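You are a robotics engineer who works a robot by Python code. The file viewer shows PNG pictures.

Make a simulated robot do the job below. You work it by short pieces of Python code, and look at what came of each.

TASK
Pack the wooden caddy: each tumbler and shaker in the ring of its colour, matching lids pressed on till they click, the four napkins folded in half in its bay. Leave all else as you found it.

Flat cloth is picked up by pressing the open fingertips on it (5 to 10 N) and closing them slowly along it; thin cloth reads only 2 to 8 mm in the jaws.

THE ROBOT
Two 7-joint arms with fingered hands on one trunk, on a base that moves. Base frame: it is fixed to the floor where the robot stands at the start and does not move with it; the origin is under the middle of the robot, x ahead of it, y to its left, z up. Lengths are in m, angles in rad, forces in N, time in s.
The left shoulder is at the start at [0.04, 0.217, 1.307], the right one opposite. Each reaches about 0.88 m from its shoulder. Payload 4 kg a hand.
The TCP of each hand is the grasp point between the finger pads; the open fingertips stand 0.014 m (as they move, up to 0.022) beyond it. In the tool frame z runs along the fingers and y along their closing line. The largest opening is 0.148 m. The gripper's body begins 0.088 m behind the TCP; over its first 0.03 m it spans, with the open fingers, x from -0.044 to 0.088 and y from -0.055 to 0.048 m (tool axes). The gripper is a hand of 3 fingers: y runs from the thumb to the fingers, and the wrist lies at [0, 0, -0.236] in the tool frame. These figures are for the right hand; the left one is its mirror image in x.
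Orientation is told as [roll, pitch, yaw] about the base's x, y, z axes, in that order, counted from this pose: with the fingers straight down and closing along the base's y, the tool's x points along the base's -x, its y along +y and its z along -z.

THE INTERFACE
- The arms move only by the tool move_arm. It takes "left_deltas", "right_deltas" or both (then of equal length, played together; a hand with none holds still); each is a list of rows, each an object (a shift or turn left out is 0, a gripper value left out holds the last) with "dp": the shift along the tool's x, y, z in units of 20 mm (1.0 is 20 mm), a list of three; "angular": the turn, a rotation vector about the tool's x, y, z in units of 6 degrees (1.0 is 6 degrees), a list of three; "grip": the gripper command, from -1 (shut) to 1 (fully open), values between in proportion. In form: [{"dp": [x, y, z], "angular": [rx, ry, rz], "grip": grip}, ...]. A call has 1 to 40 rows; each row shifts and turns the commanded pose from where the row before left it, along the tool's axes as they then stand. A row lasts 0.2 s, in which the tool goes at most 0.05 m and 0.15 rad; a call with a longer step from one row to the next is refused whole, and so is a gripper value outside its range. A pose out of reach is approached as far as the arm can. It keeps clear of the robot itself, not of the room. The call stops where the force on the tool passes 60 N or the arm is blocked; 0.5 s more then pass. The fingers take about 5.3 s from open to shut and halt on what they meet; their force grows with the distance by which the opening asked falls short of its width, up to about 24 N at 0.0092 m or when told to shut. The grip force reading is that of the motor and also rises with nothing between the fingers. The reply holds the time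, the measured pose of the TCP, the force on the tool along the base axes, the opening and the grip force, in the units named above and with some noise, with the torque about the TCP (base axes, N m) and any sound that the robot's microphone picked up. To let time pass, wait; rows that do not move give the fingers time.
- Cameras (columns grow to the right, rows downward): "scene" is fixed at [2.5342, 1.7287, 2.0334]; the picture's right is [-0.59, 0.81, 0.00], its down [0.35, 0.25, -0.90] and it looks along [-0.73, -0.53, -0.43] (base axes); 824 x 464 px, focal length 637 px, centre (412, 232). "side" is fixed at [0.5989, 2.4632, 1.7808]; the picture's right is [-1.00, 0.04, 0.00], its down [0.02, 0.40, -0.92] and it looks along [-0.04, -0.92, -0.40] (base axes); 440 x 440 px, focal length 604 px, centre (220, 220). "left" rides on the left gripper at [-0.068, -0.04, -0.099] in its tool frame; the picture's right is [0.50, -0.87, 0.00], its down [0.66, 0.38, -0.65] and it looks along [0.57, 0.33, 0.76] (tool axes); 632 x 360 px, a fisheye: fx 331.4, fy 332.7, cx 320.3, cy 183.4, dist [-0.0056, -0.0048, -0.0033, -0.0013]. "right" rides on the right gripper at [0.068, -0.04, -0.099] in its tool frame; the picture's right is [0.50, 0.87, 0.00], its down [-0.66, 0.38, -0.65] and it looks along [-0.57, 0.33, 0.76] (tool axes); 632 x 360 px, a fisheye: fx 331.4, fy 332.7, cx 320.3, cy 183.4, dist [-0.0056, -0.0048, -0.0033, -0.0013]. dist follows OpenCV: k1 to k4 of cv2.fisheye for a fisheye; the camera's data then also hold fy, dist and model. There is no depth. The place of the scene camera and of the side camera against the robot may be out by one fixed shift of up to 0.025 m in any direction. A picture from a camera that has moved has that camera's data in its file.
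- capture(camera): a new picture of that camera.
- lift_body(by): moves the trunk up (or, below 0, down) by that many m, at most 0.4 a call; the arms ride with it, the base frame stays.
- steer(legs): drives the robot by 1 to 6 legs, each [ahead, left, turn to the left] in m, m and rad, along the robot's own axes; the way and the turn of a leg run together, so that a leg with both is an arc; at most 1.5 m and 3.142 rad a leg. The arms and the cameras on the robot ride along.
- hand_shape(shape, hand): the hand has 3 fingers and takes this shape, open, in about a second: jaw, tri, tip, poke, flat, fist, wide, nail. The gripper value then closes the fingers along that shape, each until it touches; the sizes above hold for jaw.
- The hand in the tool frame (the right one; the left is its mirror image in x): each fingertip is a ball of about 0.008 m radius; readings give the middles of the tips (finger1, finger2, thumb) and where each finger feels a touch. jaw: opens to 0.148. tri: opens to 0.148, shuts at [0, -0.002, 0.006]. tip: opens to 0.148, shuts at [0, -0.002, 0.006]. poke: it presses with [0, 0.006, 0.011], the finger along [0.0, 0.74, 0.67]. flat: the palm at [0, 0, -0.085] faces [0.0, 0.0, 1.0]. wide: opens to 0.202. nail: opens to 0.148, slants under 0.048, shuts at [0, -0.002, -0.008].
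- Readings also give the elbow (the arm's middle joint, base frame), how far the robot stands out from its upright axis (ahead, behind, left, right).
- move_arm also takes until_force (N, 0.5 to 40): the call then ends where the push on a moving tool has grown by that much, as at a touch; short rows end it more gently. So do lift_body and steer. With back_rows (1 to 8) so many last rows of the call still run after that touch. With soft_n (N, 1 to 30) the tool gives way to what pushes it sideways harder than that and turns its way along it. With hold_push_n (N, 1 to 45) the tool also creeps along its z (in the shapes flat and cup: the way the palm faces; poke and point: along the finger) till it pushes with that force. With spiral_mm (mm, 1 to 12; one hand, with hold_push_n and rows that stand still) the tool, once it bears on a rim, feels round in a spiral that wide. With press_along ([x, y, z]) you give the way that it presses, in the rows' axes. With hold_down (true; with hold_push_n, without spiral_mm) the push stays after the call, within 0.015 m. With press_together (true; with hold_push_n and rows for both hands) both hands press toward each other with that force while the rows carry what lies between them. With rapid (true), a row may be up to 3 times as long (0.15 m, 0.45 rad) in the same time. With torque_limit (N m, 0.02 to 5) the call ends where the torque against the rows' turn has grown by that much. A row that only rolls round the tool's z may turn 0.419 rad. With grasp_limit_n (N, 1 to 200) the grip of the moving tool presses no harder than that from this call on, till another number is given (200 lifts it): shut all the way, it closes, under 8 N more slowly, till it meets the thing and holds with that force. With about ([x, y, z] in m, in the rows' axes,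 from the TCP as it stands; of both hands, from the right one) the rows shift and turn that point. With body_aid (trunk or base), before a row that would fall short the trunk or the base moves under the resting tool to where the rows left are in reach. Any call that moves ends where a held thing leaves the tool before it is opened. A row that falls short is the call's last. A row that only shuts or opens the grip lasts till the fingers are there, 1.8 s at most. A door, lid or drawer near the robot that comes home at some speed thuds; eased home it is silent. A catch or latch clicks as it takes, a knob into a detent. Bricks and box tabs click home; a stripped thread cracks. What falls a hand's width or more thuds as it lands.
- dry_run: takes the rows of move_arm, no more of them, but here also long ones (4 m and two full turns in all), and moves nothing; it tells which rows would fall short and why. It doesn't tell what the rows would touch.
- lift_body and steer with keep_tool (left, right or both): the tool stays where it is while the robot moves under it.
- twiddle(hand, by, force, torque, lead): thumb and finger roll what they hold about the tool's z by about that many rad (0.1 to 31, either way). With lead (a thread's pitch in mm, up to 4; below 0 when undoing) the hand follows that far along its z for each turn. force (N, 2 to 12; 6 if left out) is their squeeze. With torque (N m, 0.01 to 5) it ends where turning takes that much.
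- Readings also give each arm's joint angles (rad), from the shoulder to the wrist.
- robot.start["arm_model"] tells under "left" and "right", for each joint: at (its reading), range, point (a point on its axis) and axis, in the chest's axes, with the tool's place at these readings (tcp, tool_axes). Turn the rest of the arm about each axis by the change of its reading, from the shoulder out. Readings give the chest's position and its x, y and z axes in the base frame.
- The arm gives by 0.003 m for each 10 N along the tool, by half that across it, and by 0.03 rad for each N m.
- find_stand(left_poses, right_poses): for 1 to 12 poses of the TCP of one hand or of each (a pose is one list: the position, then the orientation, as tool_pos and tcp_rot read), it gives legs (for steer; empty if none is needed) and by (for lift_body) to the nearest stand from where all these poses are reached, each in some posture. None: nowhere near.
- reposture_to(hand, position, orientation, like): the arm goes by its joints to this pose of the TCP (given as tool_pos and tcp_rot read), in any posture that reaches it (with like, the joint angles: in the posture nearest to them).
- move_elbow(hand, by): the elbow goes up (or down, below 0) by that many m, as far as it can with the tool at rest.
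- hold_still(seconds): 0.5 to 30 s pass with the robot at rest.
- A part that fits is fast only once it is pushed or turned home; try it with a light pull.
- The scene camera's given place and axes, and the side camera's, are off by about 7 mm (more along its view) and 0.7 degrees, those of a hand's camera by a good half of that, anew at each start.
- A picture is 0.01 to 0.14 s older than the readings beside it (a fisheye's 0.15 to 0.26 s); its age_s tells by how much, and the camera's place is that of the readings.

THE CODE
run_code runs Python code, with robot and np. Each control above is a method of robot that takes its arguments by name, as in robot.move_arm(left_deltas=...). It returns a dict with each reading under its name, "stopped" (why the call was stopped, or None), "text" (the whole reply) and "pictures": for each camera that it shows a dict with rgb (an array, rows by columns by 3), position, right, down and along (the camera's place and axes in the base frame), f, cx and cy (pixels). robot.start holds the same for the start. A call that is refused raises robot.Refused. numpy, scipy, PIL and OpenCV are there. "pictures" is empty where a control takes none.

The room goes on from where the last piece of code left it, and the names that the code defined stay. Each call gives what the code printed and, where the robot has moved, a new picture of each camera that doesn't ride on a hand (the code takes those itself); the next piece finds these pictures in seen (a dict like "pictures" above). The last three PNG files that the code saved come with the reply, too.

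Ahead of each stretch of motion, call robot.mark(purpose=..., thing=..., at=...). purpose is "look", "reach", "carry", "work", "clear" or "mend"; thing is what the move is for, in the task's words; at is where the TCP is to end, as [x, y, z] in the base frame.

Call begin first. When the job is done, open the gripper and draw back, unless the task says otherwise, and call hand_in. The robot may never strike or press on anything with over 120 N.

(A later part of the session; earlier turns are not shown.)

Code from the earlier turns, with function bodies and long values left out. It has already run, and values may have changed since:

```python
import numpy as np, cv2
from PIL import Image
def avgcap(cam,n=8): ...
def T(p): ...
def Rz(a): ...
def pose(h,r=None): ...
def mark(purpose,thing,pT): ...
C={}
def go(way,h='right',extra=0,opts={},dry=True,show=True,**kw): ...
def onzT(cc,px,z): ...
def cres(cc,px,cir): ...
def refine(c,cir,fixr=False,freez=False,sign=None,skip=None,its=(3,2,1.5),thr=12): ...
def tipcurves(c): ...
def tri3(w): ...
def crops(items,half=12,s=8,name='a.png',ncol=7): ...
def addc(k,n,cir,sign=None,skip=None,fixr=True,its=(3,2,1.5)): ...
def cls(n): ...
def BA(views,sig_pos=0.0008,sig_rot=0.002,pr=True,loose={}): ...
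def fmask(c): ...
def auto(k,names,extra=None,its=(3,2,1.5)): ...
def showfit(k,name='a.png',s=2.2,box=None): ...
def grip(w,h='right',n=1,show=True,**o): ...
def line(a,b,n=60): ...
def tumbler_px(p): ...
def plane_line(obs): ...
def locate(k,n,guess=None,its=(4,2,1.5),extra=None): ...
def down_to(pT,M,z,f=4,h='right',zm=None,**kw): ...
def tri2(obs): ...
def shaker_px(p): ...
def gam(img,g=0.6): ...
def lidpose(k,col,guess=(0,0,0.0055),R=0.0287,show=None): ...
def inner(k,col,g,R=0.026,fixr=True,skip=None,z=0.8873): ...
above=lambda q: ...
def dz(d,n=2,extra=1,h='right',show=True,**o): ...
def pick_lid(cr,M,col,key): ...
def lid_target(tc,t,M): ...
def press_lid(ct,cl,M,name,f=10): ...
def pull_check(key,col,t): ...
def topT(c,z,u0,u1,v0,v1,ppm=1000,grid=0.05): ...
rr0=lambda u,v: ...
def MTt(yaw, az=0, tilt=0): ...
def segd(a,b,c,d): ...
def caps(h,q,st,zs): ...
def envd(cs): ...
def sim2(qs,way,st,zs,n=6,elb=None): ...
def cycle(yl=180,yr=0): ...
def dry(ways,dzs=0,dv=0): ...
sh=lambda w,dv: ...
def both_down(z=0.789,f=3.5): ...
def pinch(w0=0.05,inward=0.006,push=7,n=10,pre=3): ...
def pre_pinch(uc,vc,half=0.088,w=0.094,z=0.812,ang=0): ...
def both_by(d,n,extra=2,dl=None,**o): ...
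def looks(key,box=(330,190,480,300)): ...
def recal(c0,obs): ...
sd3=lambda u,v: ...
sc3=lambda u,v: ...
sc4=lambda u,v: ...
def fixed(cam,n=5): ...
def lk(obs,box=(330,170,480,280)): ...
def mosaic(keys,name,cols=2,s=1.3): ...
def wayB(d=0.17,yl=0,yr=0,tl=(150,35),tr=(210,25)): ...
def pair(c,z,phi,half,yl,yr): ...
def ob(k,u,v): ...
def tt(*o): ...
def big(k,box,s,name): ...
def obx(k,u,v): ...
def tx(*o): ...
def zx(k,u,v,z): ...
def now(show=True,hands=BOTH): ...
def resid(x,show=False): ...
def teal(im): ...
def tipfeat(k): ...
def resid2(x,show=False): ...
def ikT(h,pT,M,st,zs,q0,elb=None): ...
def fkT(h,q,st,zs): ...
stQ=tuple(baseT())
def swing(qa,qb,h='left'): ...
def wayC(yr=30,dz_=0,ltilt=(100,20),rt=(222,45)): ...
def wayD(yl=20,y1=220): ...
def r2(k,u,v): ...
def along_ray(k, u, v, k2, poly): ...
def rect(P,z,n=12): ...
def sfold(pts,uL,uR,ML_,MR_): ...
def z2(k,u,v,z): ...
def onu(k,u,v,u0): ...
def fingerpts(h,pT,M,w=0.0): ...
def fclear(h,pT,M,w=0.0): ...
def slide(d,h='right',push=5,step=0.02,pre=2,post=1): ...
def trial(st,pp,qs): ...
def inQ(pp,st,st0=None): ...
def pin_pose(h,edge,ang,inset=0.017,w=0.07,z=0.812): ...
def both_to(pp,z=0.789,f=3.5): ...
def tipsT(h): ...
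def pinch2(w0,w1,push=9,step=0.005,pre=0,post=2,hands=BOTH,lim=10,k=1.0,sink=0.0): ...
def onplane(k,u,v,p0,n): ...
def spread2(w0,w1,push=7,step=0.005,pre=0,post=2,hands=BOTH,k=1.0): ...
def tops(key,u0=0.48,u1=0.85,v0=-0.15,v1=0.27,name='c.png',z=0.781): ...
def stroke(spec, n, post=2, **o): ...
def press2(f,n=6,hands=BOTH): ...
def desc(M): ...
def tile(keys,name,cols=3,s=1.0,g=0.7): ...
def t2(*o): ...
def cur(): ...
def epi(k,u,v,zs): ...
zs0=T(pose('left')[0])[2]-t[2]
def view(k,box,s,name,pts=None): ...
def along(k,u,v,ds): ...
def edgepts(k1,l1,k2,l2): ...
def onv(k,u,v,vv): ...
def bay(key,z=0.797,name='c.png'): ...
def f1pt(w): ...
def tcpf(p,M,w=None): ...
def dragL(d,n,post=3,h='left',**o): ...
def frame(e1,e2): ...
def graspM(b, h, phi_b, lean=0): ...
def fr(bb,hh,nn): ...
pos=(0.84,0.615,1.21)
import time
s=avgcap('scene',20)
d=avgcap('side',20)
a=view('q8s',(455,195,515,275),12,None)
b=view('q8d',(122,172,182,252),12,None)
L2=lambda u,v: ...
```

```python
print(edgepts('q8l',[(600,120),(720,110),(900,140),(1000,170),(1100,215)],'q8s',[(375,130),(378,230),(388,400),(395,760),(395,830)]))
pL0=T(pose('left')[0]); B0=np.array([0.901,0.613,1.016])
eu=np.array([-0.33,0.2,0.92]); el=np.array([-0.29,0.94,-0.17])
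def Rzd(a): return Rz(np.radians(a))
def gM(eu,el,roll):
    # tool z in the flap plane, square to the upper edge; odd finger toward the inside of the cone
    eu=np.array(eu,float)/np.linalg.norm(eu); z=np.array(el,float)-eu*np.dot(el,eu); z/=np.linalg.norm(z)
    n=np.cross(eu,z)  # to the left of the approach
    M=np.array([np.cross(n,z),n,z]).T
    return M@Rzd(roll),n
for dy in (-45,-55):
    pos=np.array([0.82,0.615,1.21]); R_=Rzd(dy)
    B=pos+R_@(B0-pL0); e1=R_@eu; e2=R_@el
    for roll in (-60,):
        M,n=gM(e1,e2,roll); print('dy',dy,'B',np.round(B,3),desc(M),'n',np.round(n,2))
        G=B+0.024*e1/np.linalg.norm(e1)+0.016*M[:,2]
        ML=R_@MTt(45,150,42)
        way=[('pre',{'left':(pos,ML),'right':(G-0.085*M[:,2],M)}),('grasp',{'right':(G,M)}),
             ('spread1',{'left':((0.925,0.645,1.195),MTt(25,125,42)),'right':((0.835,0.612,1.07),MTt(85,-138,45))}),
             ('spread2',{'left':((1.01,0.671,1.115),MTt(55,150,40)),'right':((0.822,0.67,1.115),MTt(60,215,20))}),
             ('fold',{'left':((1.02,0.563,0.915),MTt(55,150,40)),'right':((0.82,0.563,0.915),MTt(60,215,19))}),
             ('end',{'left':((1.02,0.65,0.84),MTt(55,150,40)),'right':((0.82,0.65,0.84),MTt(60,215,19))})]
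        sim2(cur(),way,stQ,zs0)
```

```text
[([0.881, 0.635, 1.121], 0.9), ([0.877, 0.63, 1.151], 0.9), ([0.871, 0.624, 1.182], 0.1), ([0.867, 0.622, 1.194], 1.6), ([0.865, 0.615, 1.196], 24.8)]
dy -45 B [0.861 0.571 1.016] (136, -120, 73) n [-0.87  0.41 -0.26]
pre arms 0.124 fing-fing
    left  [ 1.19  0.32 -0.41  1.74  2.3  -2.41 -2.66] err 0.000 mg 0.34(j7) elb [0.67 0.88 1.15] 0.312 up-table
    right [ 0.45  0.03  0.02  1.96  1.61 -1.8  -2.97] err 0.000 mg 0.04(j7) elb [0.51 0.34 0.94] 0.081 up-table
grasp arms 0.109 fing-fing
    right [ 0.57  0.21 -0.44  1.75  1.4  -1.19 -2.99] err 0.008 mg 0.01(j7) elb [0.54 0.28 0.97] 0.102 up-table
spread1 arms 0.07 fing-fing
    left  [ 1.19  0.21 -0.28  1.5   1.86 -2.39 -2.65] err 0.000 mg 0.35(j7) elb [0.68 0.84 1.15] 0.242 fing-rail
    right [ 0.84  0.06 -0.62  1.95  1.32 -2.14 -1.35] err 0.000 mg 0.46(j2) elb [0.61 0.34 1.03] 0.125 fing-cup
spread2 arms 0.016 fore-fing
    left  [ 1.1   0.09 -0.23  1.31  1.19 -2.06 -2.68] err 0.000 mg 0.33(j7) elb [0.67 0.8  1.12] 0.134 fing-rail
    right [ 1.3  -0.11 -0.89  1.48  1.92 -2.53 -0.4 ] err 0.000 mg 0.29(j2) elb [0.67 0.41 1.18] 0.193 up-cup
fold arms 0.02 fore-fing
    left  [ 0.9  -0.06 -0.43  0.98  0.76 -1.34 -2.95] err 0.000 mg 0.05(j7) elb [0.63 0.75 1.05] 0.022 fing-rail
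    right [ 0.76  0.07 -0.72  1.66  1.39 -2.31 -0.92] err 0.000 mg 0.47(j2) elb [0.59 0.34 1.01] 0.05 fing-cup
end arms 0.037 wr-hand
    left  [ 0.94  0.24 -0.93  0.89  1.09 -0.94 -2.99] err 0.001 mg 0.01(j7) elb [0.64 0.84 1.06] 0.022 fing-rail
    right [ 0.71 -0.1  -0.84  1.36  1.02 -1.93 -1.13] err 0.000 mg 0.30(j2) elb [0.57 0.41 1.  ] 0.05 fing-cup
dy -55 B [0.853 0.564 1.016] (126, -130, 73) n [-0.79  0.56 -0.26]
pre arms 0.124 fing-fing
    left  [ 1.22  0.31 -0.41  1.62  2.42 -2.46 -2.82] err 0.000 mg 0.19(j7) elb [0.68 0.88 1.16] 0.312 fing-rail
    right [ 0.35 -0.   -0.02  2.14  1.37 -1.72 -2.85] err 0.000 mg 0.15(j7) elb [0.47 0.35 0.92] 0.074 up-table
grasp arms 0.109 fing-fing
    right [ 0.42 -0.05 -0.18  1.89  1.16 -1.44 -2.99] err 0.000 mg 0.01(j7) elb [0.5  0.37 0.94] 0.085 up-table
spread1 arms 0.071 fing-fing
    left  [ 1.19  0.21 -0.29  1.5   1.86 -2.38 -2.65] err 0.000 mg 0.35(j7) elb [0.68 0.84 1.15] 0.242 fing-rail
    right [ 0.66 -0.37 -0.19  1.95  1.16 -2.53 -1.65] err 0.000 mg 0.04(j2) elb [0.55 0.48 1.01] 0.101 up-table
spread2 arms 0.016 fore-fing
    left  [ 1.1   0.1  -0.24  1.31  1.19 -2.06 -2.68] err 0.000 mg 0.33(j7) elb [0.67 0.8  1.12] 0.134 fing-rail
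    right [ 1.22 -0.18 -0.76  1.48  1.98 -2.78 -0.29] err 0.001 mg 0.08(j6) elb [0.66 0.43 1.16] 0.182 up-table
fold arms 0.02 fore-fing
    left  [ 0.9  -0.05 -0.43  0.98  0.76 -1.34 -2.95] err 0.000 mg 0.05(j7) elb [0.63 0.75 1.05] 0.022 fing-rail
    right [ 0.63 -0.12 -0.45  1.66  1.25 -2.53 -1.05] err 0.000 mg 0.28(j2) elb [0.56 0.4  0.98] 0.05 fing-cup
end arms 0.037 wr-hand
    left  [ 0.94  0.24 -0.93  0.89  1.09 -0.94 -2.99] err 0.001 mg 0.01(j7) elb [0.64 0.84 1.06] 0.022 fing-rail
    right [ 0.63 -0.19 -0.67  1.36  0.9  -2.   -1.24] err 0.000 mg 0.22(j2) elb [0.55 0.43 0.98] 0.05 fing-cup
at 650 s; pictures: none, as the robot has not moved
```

```python
eu=np.array([-0.2,0.24,0.95])
for dy in (-35,-50):
    pos=np.array([0.82,0.615,1.21]); R_=Rzd(dy)
    B=pos+R_@(B0-pL0); e1=R_@eu; e2=R_@el
    for roll,y in ((60,-60),):
        M,n=gM(e1,e2,roll); print('dy',dy,'B',np.round(B,3),desc(M),'n',np.round(n,2))
        G=B+0.024*e1/np.linalg.norm(e1)+0.016*M[:,2]
        ML=R_@MTt(45,150,42)
        way=[('pre',{'left':(pos,ML),'right':(G-0.085*M[:,2],M)}),('grasp',{'right':(G,M)}),
             ('spread1',{'left':((0.925,0.645,1.195),MTt(25,135,42)),'right':((0.835,0.612,1.07),MTt(25+y,-138,45))}),
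             ('spread2',{'left':((1.01,0.671,1.115),MTt(55,150,40)),'right':((0.822,0.67,1.115),MTt(y,215,20))}),
             ('fold',{'left':((1.02,0.563,0.915),MTt(55,150,40)),'right':((0.82,0.563,0.915),MTt(y,215,19))}),
             ('end',{'left':((1.02,0.65,0.84),MTt(55,150,40)),'right':((0.82,0.65,0.84),MTt(y,215,19))})]
        sim2(cur(),way,stQ,zs0)
```

```text
dy -35 B [0.868 0.579 1.016] (18, -109, 73) n [-0.95  0.28 -0.12]
pre arms 0.125 fing-fing
    left  [ 1.18  0.33 -0.43  1.85  2.19 -2.38 -2.48] err 0.000 mg 0.48(j6) elb [0.67 0.89 1.15] 0.311 up-table
    right [ 0.58  0.11 -0.03  1.7   1.83 -1.82 -0.87] err 0.000 mg 0.51(j2) elb [0.54 0.31 0.97] 0.082 up-table
grasp arms 0.11 fing-fing
    right [ 0.6  -0.07 -0.06  1.55  1.62 -1.74 -1.02] err 0.000 mg 0.33(j2) elb [0.55 0.38 0.97] 0.1 cam-cup
spread1 arms 0.066 fing-fing
    left  [ 1.16  0.2  -0.31  1.6   1.77 -2.41 -2.63] err 0.000 mg 0.37(j7) elb [0.68 0.84 1.14] 0.244 fing-rail
    right [ 0.7  -0.21 -0.34  1.95  1.25 -2.43  0.58] err 0.000 mg 0.19(j2) elb [0.57 0.43 1.  ] 0.12 cam-cup
spread2 arms 0.015 fore-fing
    left  [ 1.1   0.09 -0.23  1.31  1.19 -2.07 -2.68] err 0.000 mg 0.32(j7) elb [0.67 0.8  1.12] 0.134 fing-rail
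    right [ 1.22 -0.18 -0.76  1.48  1.98 -2.78  1.81] err 0.000 mg 0.08(j6) elb [0.66 0.43 1.16] 0.18 up-table
fold arms 0.019 fore-fing
    left  [ 0.9  -0.06 -0.42  0.98  0.75 -1.34 -2.96] err 0.000 mg 0.05(j7) elb [0.63 0.74 1.05] 0.022 fing-rail
    right [ 0.63 -0.12 -0.45  1.66  1.25 -2.53  1.04] err 0.000 mg 0.28(j2) elb [0.56 0.4  0.98] 0.05 fing-cup
end arms 0.037 wr-hand
    left  [ 0.94  0.24 -0.93  0.89  1.09 -0.94 -2.99] err 0.001 mg 0.01(j7) elb [0.64 0.84 1.06] 0.022 fing-rail
    right [ 0.63 -0.19 -0.67  1.36  0.9  -2.    0.86] err 0.000 mg 0.22(j2) elb [0.55 0.43 0.98] 0.05 fing-cup
dy -50 B [0.857 0.567 1.016] (3, -124, 73) n [-0.85  0.52 -0.12]
pre arms 0.125 fing-fing
    left  [ 1.2   0.31 -0.4   1.68  2.36 -2.43 -2.74] err 0.000 mg 0.26(j7) elb [0.67 0.88 1.16] 0.312 up-table
    right [ 0.41 -0.01  0.05  2.02  1.54 -1.82 -0.69] err 0.000 mg 0.39(j2) elb [0.5  0.35 0.93] 0.077 up-table
grasp arms 0.11 fing-fing
    right [ 0.46 -0.19  0.02  1.8   1.31 -1.69 -0.9 ] err 0.000 mg 0.21(j2) elb [0.51 0.42 0.95] 0.096 up-table
spread1 arms 0.068 fing-fing
    left  [ 1.16  0.19 -0.3   1.6   1.77 -2.41 -2.63] err 0.000 mg 0.37(j7) elb [0.68 0.84 1.14] 0.244 fing-rail
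    right [ 0.65 -0.39 -0.17  1.95  1.14 -2.54  0.42] err 0.000 mg 0.01(j2) elb [0.55 0.49 1.01] 0.112 up-table
spread2 arms 0.015 fore-fing
    left  [ 1.1   0.09 -0.22  1.31  1.18 -2.07 -2.68] err 0.000 mg 0.32(j7) elb [0.67 0.8  1.12] 0.134 fing-rail
    right [ 1.22 -0.18 -0.76  1.48  1.98 -2.78  1.81] err 0.001 mg 0.08(j6) elb [0.66 0.43 1.16] 0.182 up-table
fold arms 0.019 fore-fing
    left  [ 0.9  -0.06 -0.42  0.98  0.75 -1.34 -2.96] err 0.000 mg 0.05(j7) elb [0.63 0.74 1.05] 0.022 fing-rail
    right [ 0.63 -0.12 -0.45  1.66  1.25 -2.53  1.04] err 0.000 mg 0.28(j2) elb [0.56 0.4  0.98] 0.05 fing-cup
end arms 0.037 wr-hand
    left  [ 0.94  0.24 -0.93  0.89  1.09 -0.94 -2.99] err 0.001 mg 0.01(j7) elb [0.64 0.84 1.06] 0.022 fing-rail
    right [ 0.63 -0.19 -0.67  1.36  0.9  -2.    0.86] err 0.000 mg 0.22(j2) elb [0.55 0.43 0.98] 0.05 fing-cup
at 650 s; pictures: none, as the robot has not moved
```

```python
pos=np.array([0.82,0.615,1.21]); R_=Rzd(-30); B=pos+R_@(B0-pL0); M,n=gM(R_@eu,R_@el,60)
G=B+0.024*(R_@eu)/np.linalg.norm(eu)+0.016*M[:,2]; pre=G-0.10*M[:,2]+0.008*n*0
ML=MTt(15,116,52)
print(np.round(B,3),np.round(pre,3),desc(M))
sim2(cur(),[('pre',{'left':(pos,ML),'right':(pre,M)}),('g',{'right':(G,M)})],stQ,zs0)
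mark('reach','purple napkin',pre)
r=go({'left':[(pos,ML)],'right':[(pre,M,0.05)]},extra=6,vmax=0.08,wmax=0.45)
time.sleep(2.0)
looks('q9',(330,150,530,297))
```

```text
[0.871 0.583 1.016] [0.851 0.512 1.063] (23, -104, 73)
pre arms 0.131 fing-fing
    left  [ 1.05  0.3  -0.28  1.95  2.05 -2.27 -2.53] err 0.000 mg 0.47(j7) elb [0.65 0.88 1.11] 0.267 up-table
    right [ 0.64  0.17 -0.06  1.59  1.97 -1.85 -0.93] err 0.000 mg 0.57(j2) elb [0.56 0.29 0.99] 0.086 up-table
g arms 0.107 fing-fing
    right [ 0.66 -0.04 -0.09  1.45  1.72 -1.75 -1.07] err 0.000 mg 0.36(j2) elb [0.57 0.37 0.99] 0.096 cam-cup
rows 17
t 653.4 stopped: None | base [0.2008, 0.6097, 0.119] chest z 1.2577
  left T [0.8193 0.6149 1.2101] rpy [-51.7  -8.5  19.3] F [3.0, -0.8, 0.6] M [0.21, 0.34, -0.26] w 0.0 gf 9.3 q [1.051, 0.298, -0.295, 1.951, 2.042, -2.255, -2.532] elb [0.65 0.88 1.11]
  right T [0.8511 0.5119 1.0629] rpy [ 69.4 -35.2  -1.7] F [2.2, -2.7, -2.0] M [0.5, 0.1, 0.43] w 0.0512 gf 0.0 q [0.634, 0.188, -0.061, 1.607, 1.969, -1.834, -0.929] elb [0.56 0.28 0.98]
  extra {'left_mean force': [2.92, -0.71, 0.97], 'right_mean force': [1.74, -2.6, -2.18], "left joints allow a turn about the tool's z of": [0.698, -5.934], "right joints allow a turn about the tool's z of": [4.887, -2.443], 'stops so far': '1, the hardest at 64 N'}
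at 654 s; pictures: scene, side, a.png, b.png, c.png
```

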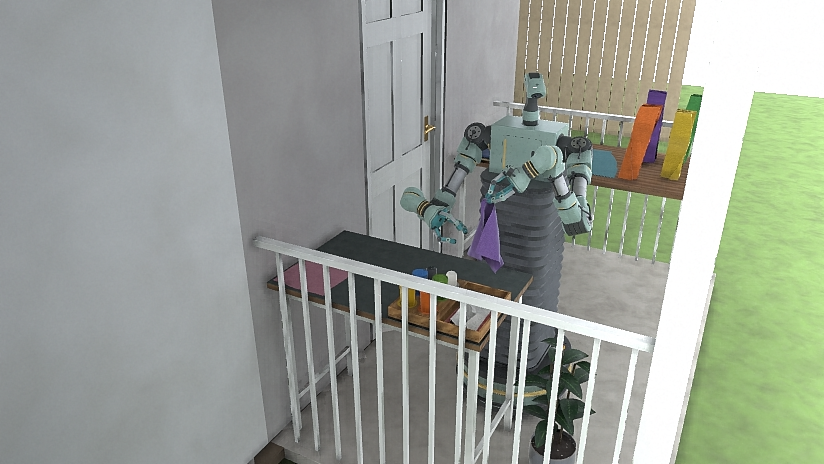

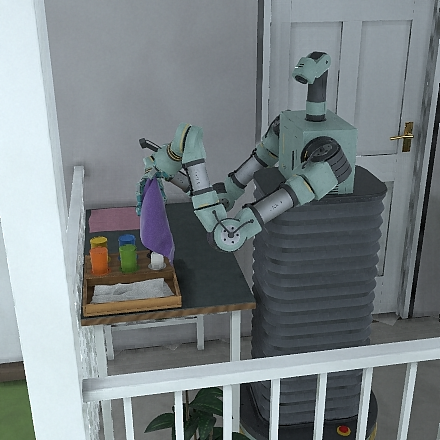

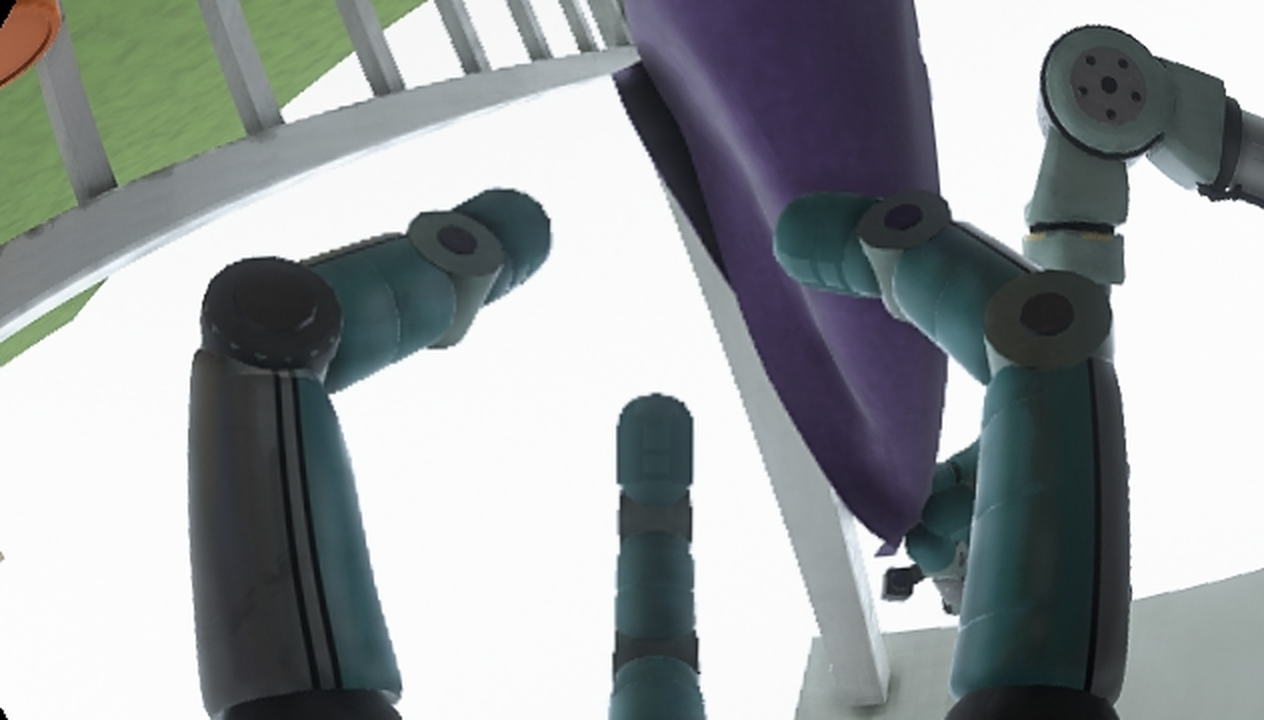

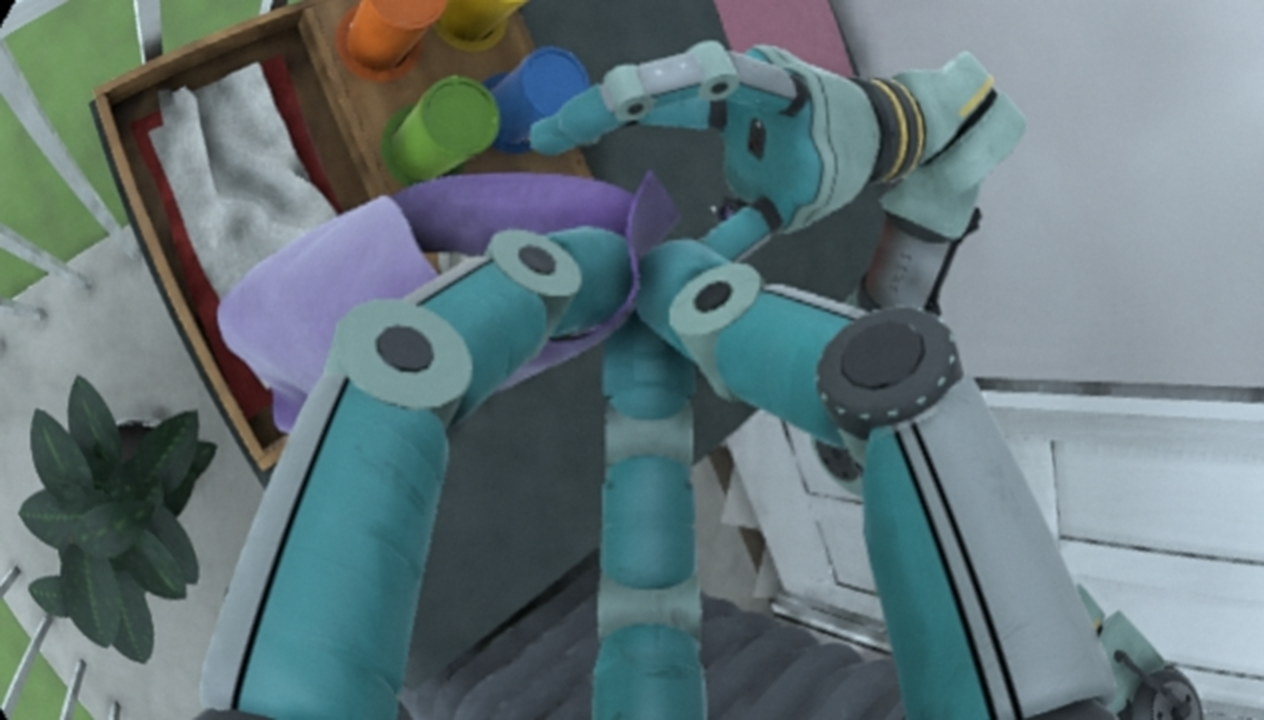

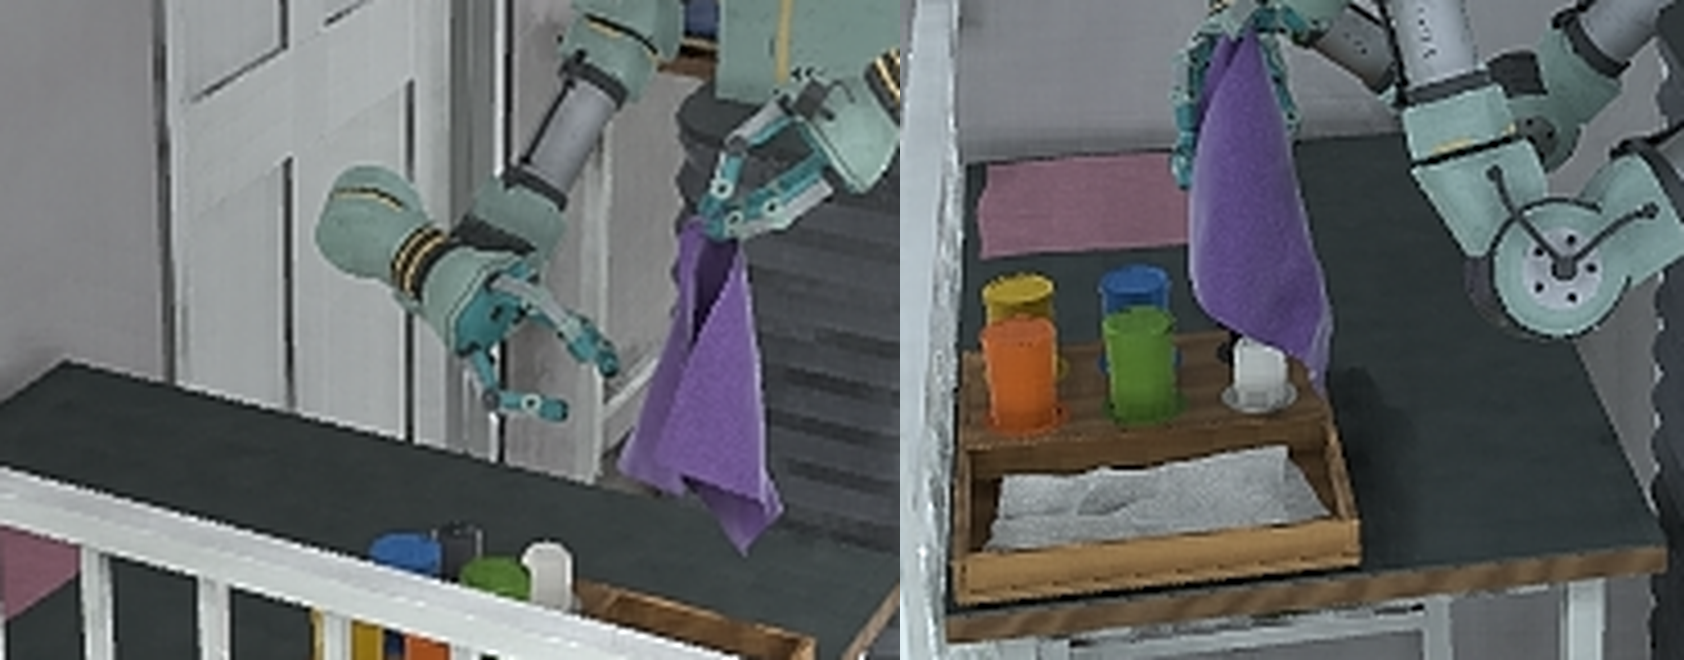

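```python
looks('r0',(330,150,530,297))
s=avgcap('scene',20);d=avgcap('side',20);C['r0s']=s;C['r0d']=d
view('r0r',(260,0,500,300),4,'a.png')
view('r0l',(100,60,350,220),5,'b.png')
a=view('r0s',(455,195,515,275),12,None); b=view('r0d',(122,172,182,252),12,None)
Image.fromarray(np.hstack([a,b])).save('c.png')
```

```text
at 654 s; pictures: a.png, b.png, c.png
```

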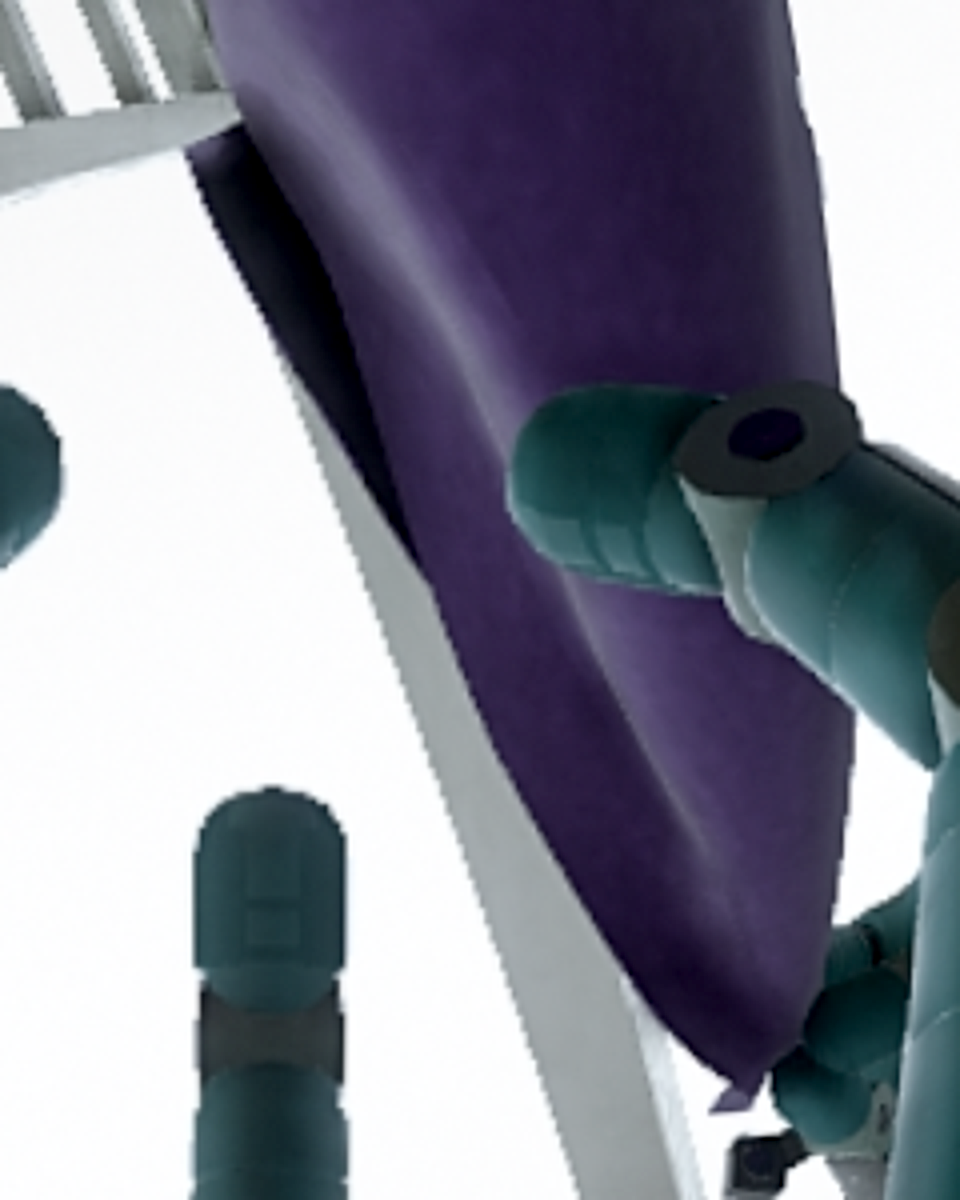

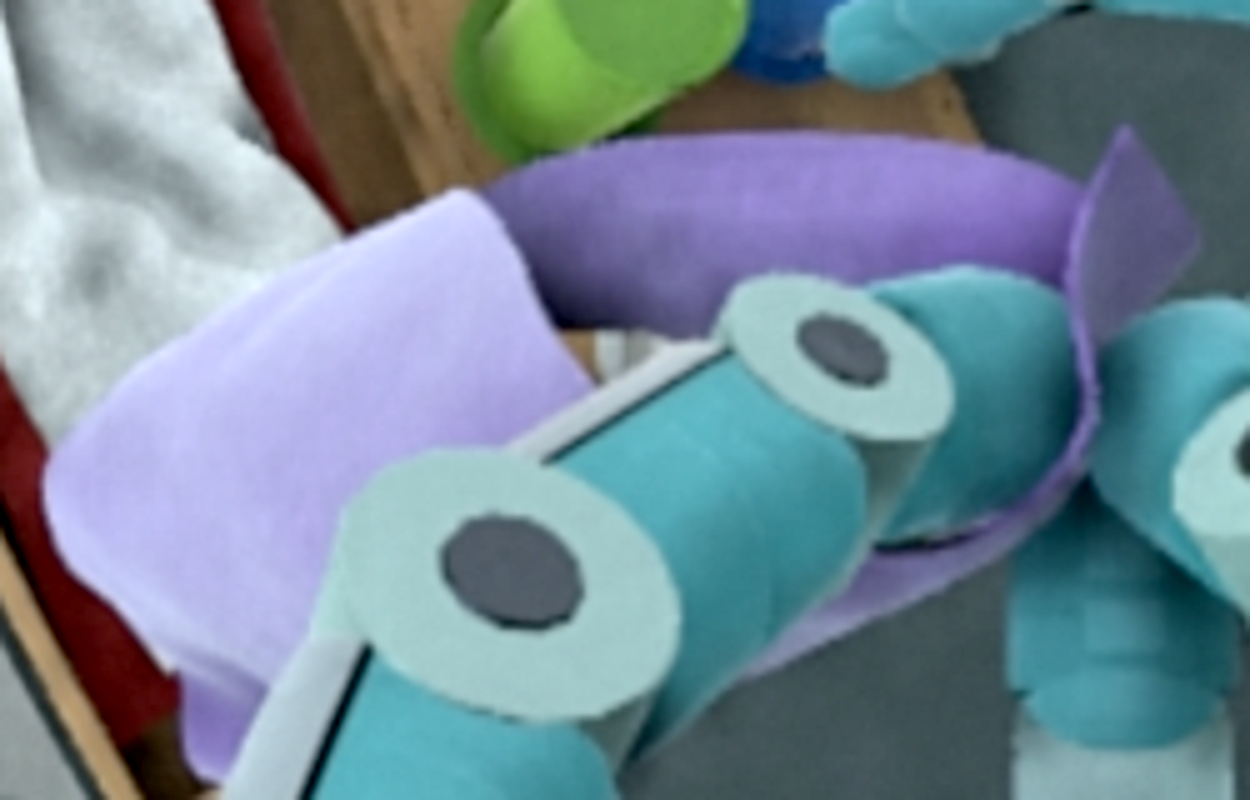

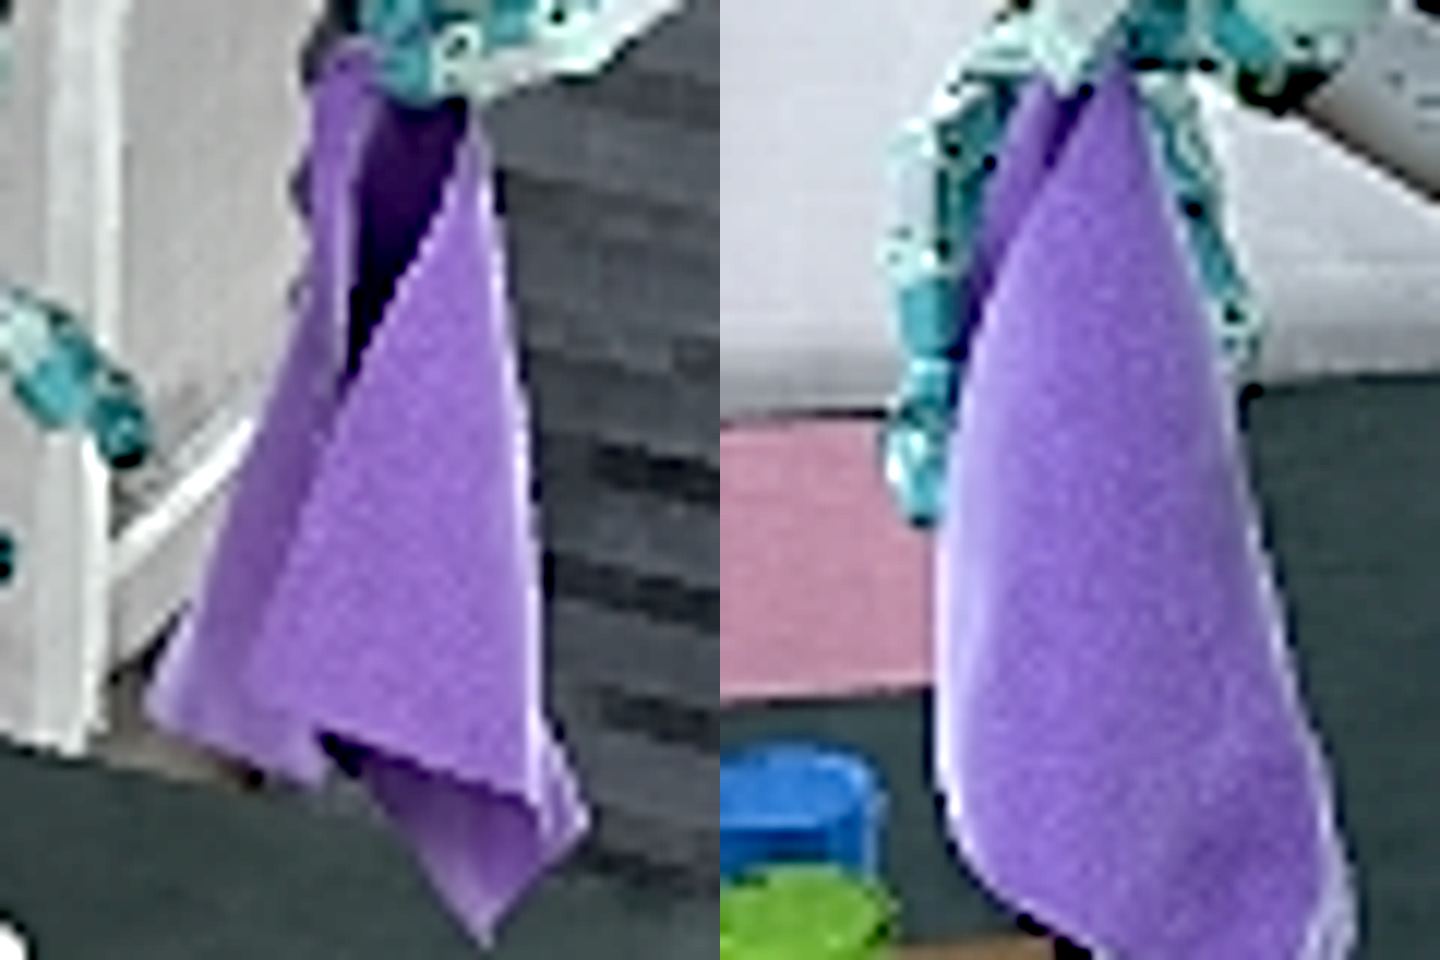

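```python
print('B',tx(('r0r',186,153),('r0l',470,188)),tx(('r0r',186,153),('r0s',240,700)),tx(('r0l',470,188),('r0s',240,700)))
print('Bup  r-s',edgepts('r0r',[(230,245),(290,355),(350,455),(415,555)],'r0s',[(240,700),(290,545),(350,385),(410,260),(470,110)]))
print('Blow l-s',edgepts('r0l',[(400,217),(300,265),(200,325),(120,385)],'r0s',[(240,700),(320,730),(430,770),(535,805)]))
print('Dedge r-s',edgepts('r0r',[(215,40),(250,130),(320,250),(375,420),(430,590),(500,770)],'r0s',[(365,130),(350,250),(345,385),(330,600),(320,780)]))
print('Dedge r-l',edgepts('r0r',[(215,40),(250,130),(320,250),(375,420),(430,590),(500,770)],'r0l',[(300,330),(400,240),(490,180),(600,142),(800,130),(1000,150),(1085,190)]))
print('Dfold',[np.round(onv('r0s',145,700,v),3).tolist() for v in (0.54,0.55,0.56)])
print('D',[np.round(onv('r0s',320,780,v),3).tolist() for v in (0.59,0.60,0.61)])
print(tipsT('right'))
```

```text
B ([0.874, 0.582, 1.011], 4.2) ([0.875, 0.591, 1.009], 1.2) ([0.875, 0.586, 1.01], 4.4)
Bup  r-s [([0.875, 0.595, 1.025], 1.0), ([0.875, 0.6, 1.045], 0.8), ([0.873, 0.604, 1.064], 0.9), ([0.87, 0.611, 1.085], 0.9)]
Blow l-s [([0.877, 0.595, 1.009], 0.2), ([0.878, 0.615, 1.006], 1.2), ([0.876, 0.636, 1.003], 1.0), ([0.874, 0.654, 0.999], 1.6)]
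Dedge r-s [([0.872, 0.616, 0.992], 1.6), ([0.873, 0.617, 1.009], 1.6), ([0.869, 0.615, 1.032], 1.5), ([0.871, 0.616, 1.062], 0.9), ([0.872, 0.618, 1.095], 0.7), ([0.871, 0.618, 1.132], 0.5)]
Dedge r-l [([0.87, 0.61, 0.993], 1.4), ([0.87, 0.608, 1.009], 1.3), ([0.868, 0.614, 1.032], 1.3), ([0.869, 0.611, 1.061], 1.3), ([0.868, 0.606, 1.091], 0.8), ([0.83, 0.499, 1.07], 0.6)]
Dfold [[0.827, 0.54, 0.975], [0.851, 0.55, 0.988], [0.874, 0.56, 1.001]]
D [[0.807, 0.59, 0.95], [0.832, 0.6, 0.964], [0.857, 0.61, 0.978]]
[[0.8203 0.5236 1.0564]
 [0.8676 0.5226 1.09  ]
 [0.8697 0.5058 1.0362]]
at 654 s; pictures: none, as the robot has not moved
```

```python
zt=np.array([0.167,0.947,-0.276]); zt/=np.linalg.norm(zt)
MG,n=gM(np.cross(np.cross(zt,[0,0,1]),zt),zt,60); print(desc(MG),np.round(n,3))
G=np.array([0.883,0.615,1.031])
sim2(cur(),[('g0',{'right':(G-0.032*zt,MG)}),('g',{'right':(G,MG)})],stQ,zs0)
mark('reach','purple napkin',G)
r=go([(G-0.065*zt,MG,0.042),(G-0.03*zt,MG,0.04)],extra=4,vmax=0.05,wmax=0.4)
time.sleep(1.0)
looks('r1',(330,150,530,297))
print(tipsT('right'))
view('r1l',(100,40,350,200),5,'b.png')
a=view('r1s',(455,195,515,275),12,None); b=view('r1d',(122,172,182,252),12,None)
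Image.fromarray(np.hstack([a,b])).save('c.png')
```

```text
(20, -100, 74) [-0.985  0.174  0.   ]
g0 arms 0.112 fing-fing
    right [ 0.71  0.02 -0.11  1.36  1.86 -1.79 -0.99] err 0.000 mg 0.43(j2) elb [0.58 0.34 1.  ] 0.101 cam-cup
g arms 0.111 fing-fing
    right [ 0.71 -0.04 -0.12  1.31  1.78 -1.74 -1.04] err 0.000 mg 0.36(j2) elb [0.58 0.36 1.  ] 0.092 cam-cup
rows 13
t 656.2 stopped: None | base [0.2008, 0.6097, 0.119] chest z 1.2577
  right T [0.8782 0.5863 1.0397] rpy [ 71.8 -29.   -0.9] F [2.9, -2.8, -1.7] M [0.44, 0.13, 0.52] w 0.0396 gf 0.0 q [0.702, 0.035, -0.11, 1.377, 1.862, -1.78, -0.991] elb [0.58 0.34 1.  ]
  extra {'left_mean force': [2.88, -0.73, 0.88], 'right_mean force': [2.96, -2.77, -1.92], "right joints allow a turn about the tool's z of": [4.712, -2.094], 'stops so far': '1, the hardest at 64 N'}
[[0.8518 0.5969 1.0378]
 [0.8932 0.5965 1.0618]
 [0.8917 0.5828 1.0148]]
at 658 s; pictures: scene, side, a.png, b.png, c.png
```

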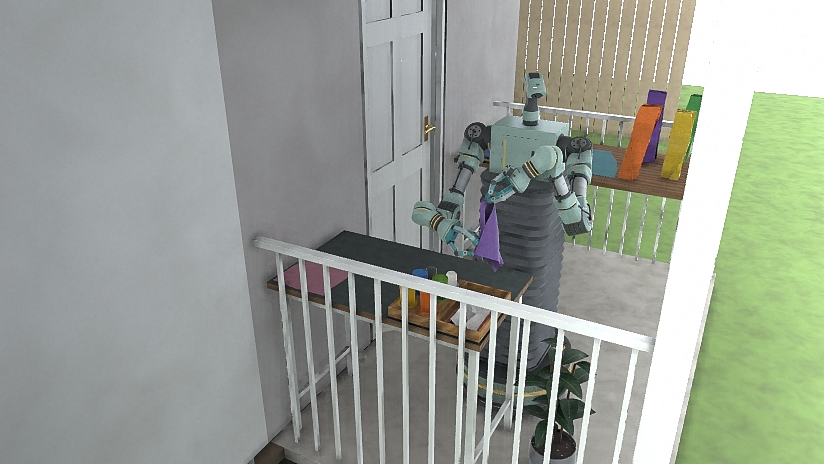

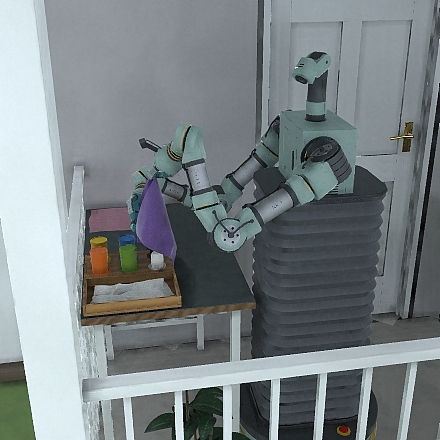

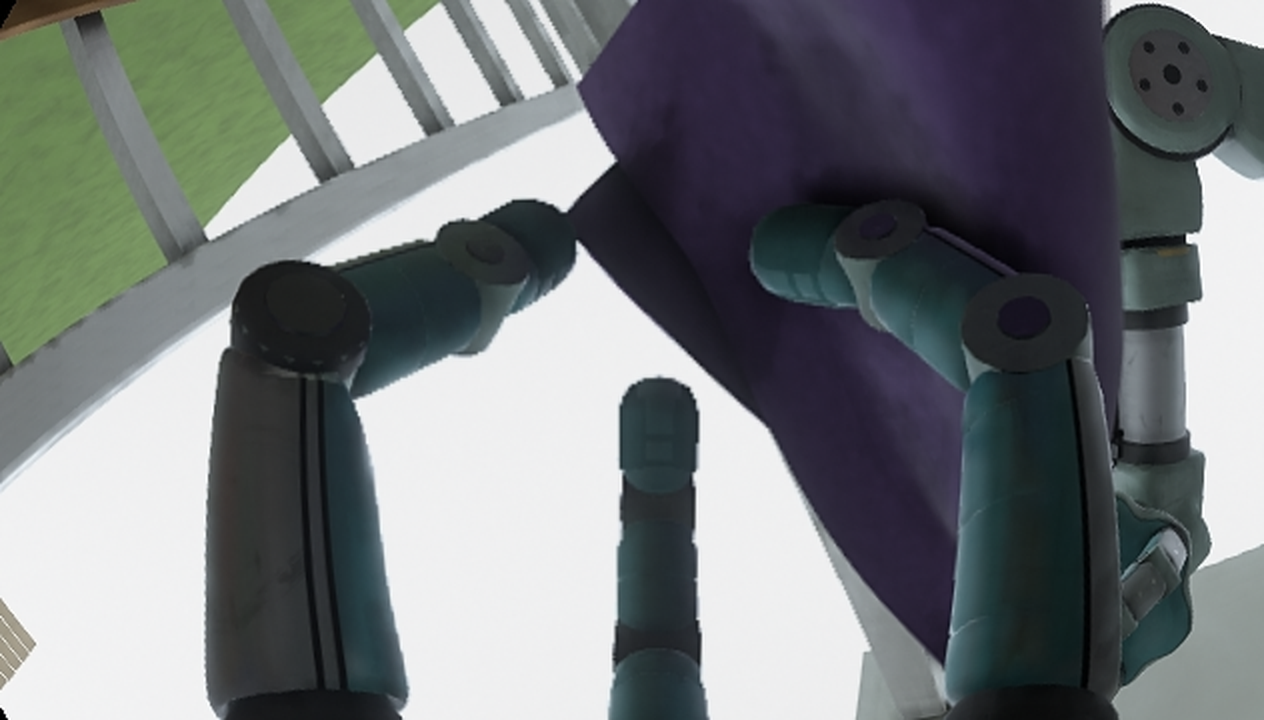

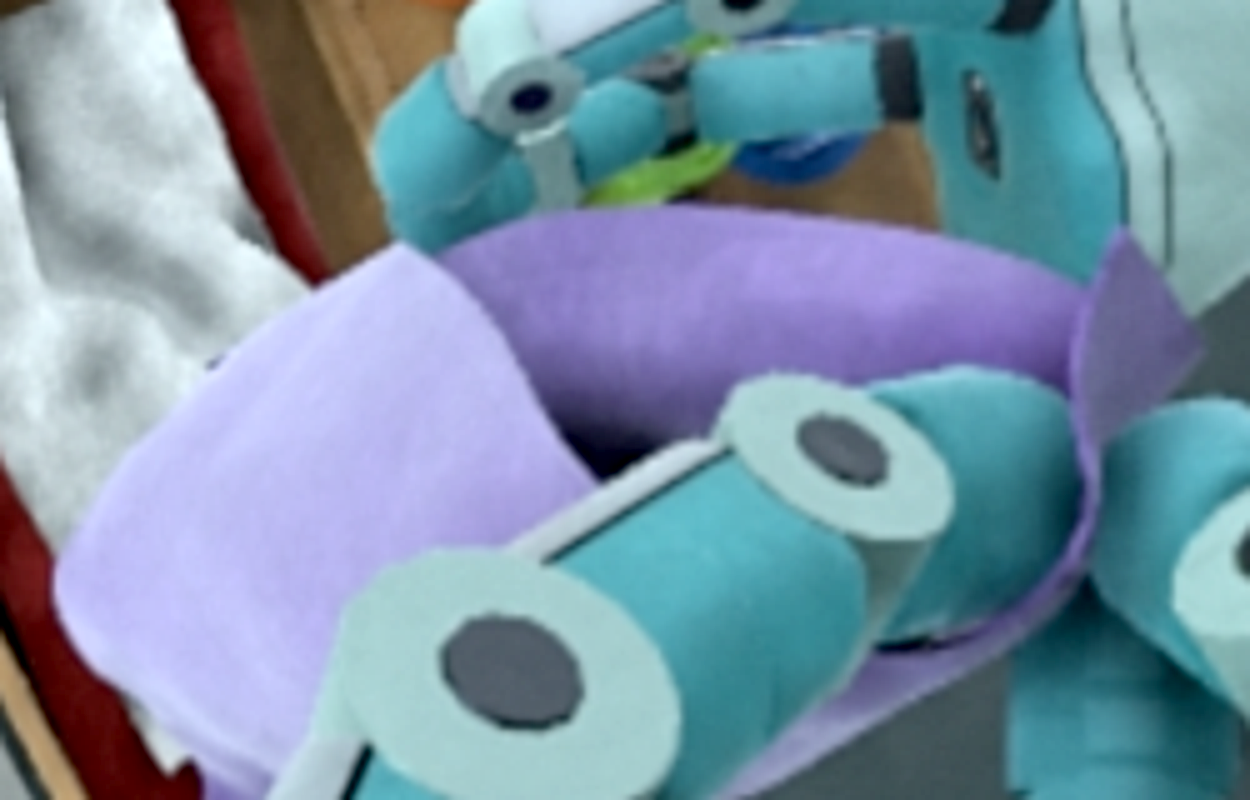

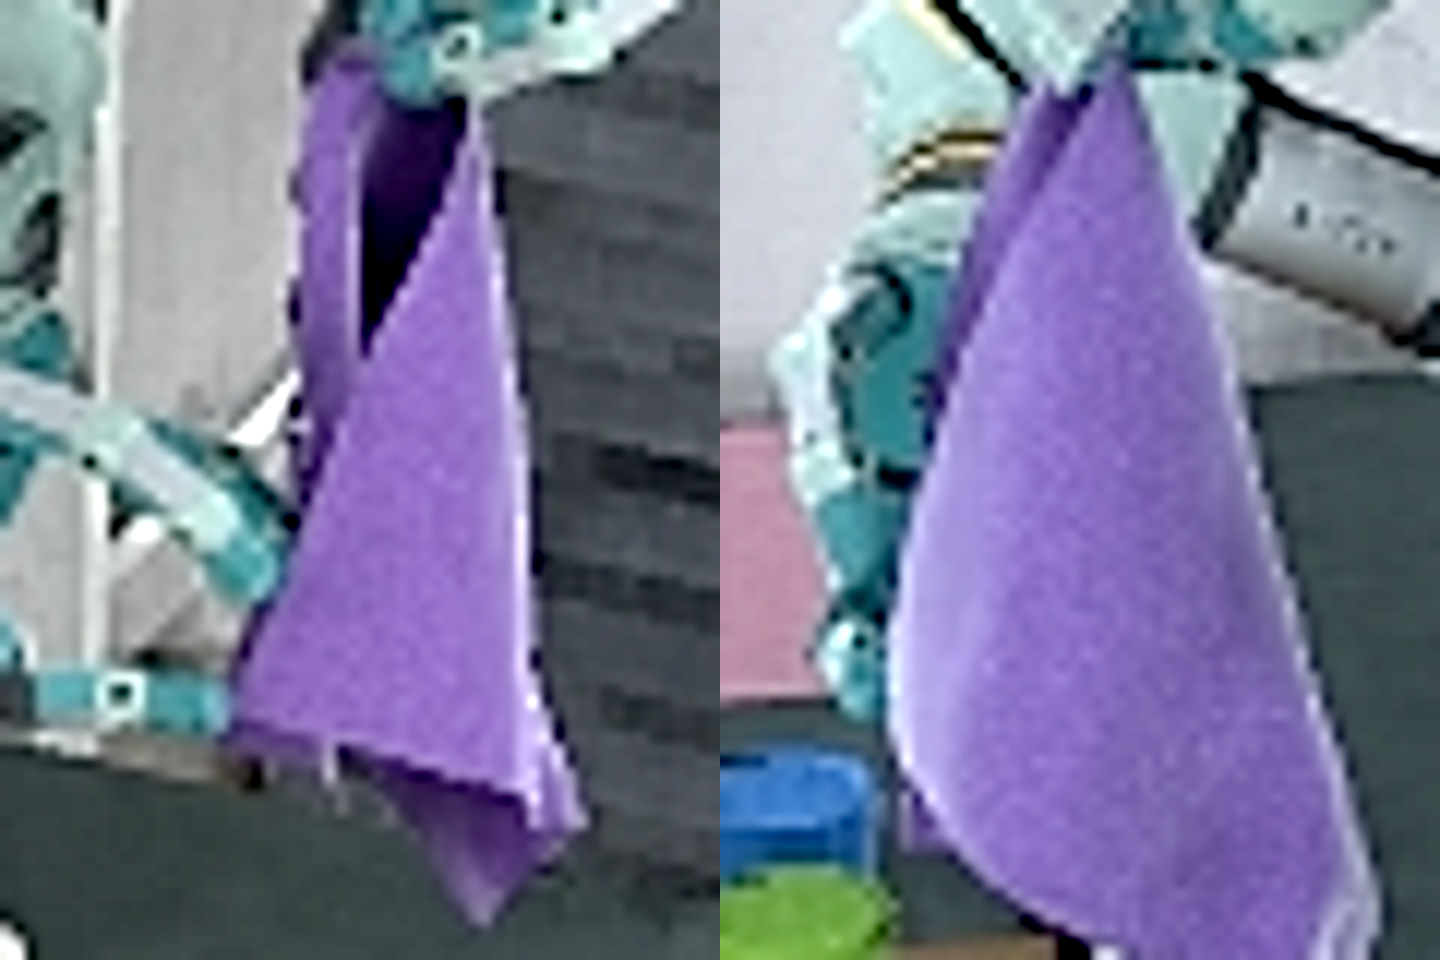

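```python
view('r1r',(0,0,632,360),2,None)
print('B',tx(('r1r',566,216),('r1l',402,241)),tx(('r1r',566,216),('r1s',235,712)),tx(('r1l',402,241),('r1s',235,712)))
print('Bup  r-s',edgepts('r1r',[(600,265),(650,315),(710,375),(765,425)],'r1s',[(235,712),(290,570),(330,460),(370,360),(470,110)]))
print('Blow l-s',edgepts('r1l',[(320,285),(230,355),(140,455),(70,550)],'r1s',[(235,712),(330,738),(430,770),(530,805)]))
print('D',tx(('r1r',579,88),('r1s',340,810)),tx(('r1r',579,88),('r1l',210,365)),tx(('r1r',579,88),('r1d',905-720,850)))
print('Dedge r-l',edgepts('r1r',[(615,160),(660,222),(705,290),(740,370),(775,440)],'r1l',[(210,365),(330,300),(440,255),(520,218),(650,205),(800,212),(950,235),(1085,290)]))
```

```text
B ([0.888, 0.591, 1.012], 2.6) ([0.889, 0.595, 1.012], 0.3) ([0.889, 0.593, 1.012], 2.2)
Bup  r-s [([0.891, 0.6, 1.025], 0.7), ([0.888, 0.604, 1.04], 0.5), ([0.885, 0.609, 1.061], 0.9), ([0.88, 0.614, 1.081], 1.0)]
Blow l-s [([0.889, 0.607, 1.011], 0.7), ([0.885, 0.627, 1.008], 1.3), ([0.877, 0.649, 1.001], 0.7), ([0.868, 0.668, 0.994], 0.9)]
D ([0.888, 0.629, 0.988], 1.0) ([0.887, 0.628, 0.989], 0.2) ([0.89, 0.633, 0.988], 0.0)
Dedge r-l [([0.885, 0.62, 1.008], 1.1), ([0.883, 0.621, 1.026], 0.9), ([0.881, 0.621, 1.045], 1.1), ([0.878, 0.612, 1.064], 0.9), ([0.876, 0.606, 1.081], 0.9)]
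at 658 s; pictures: none, as the robot has not moved
```

```python
p=T(pose('right')[0])
r=go([(p+[0.015,0.001,-0.002],MG,0.046)],extra=4,vmax=0.03,wmax=0.4)
time.sleep(1.0)
looks('r2',(330,150,530,297))
print(tipsT('right'))
view('r2l',(100,40,350,200),5,'b.png'); view('r2r',(0,0,632,360),2,None)
a=view('r2s',(455,195,515,275),12,None); b=view('r2d',(122,172,182,252),12,None)
Image.fromarray(np.hstack([a,b])).save('c.png')
```

```text
rows 7
t 659.9 stopped: None | base [0.2008, 0.6097, 0.119] chest z 1.2576
  right T [0.8928 0.5877 1.0376] rpy [ 71.8 -29.   -0.9] F [1.9, -2.6, -2.9] M [0.62, 0.09, 0.36] w 0.0456 gf 0.2 q [0.738, 0.01, -0.086, 1.292, 1.847, -1.791, -1.037] elb [0.59 0.35 1.01]
  extra {'left_mean force': [2.86, -0.74, 0.96], 'right_mean force': [2.16, -2.67, -3.01], "right joints allow a turn about the tool's z of": [4.712, -1.92], 'stops so far': '1, the hardest at 64 N'}
[[0.864  0.5982 1.0369]
 [0.9103 0.5978 1.0621]
 [0.9082 0.5837 1.01  ]]
at 660 s; pictures: scene, side, a.png, b.png, c.png
```

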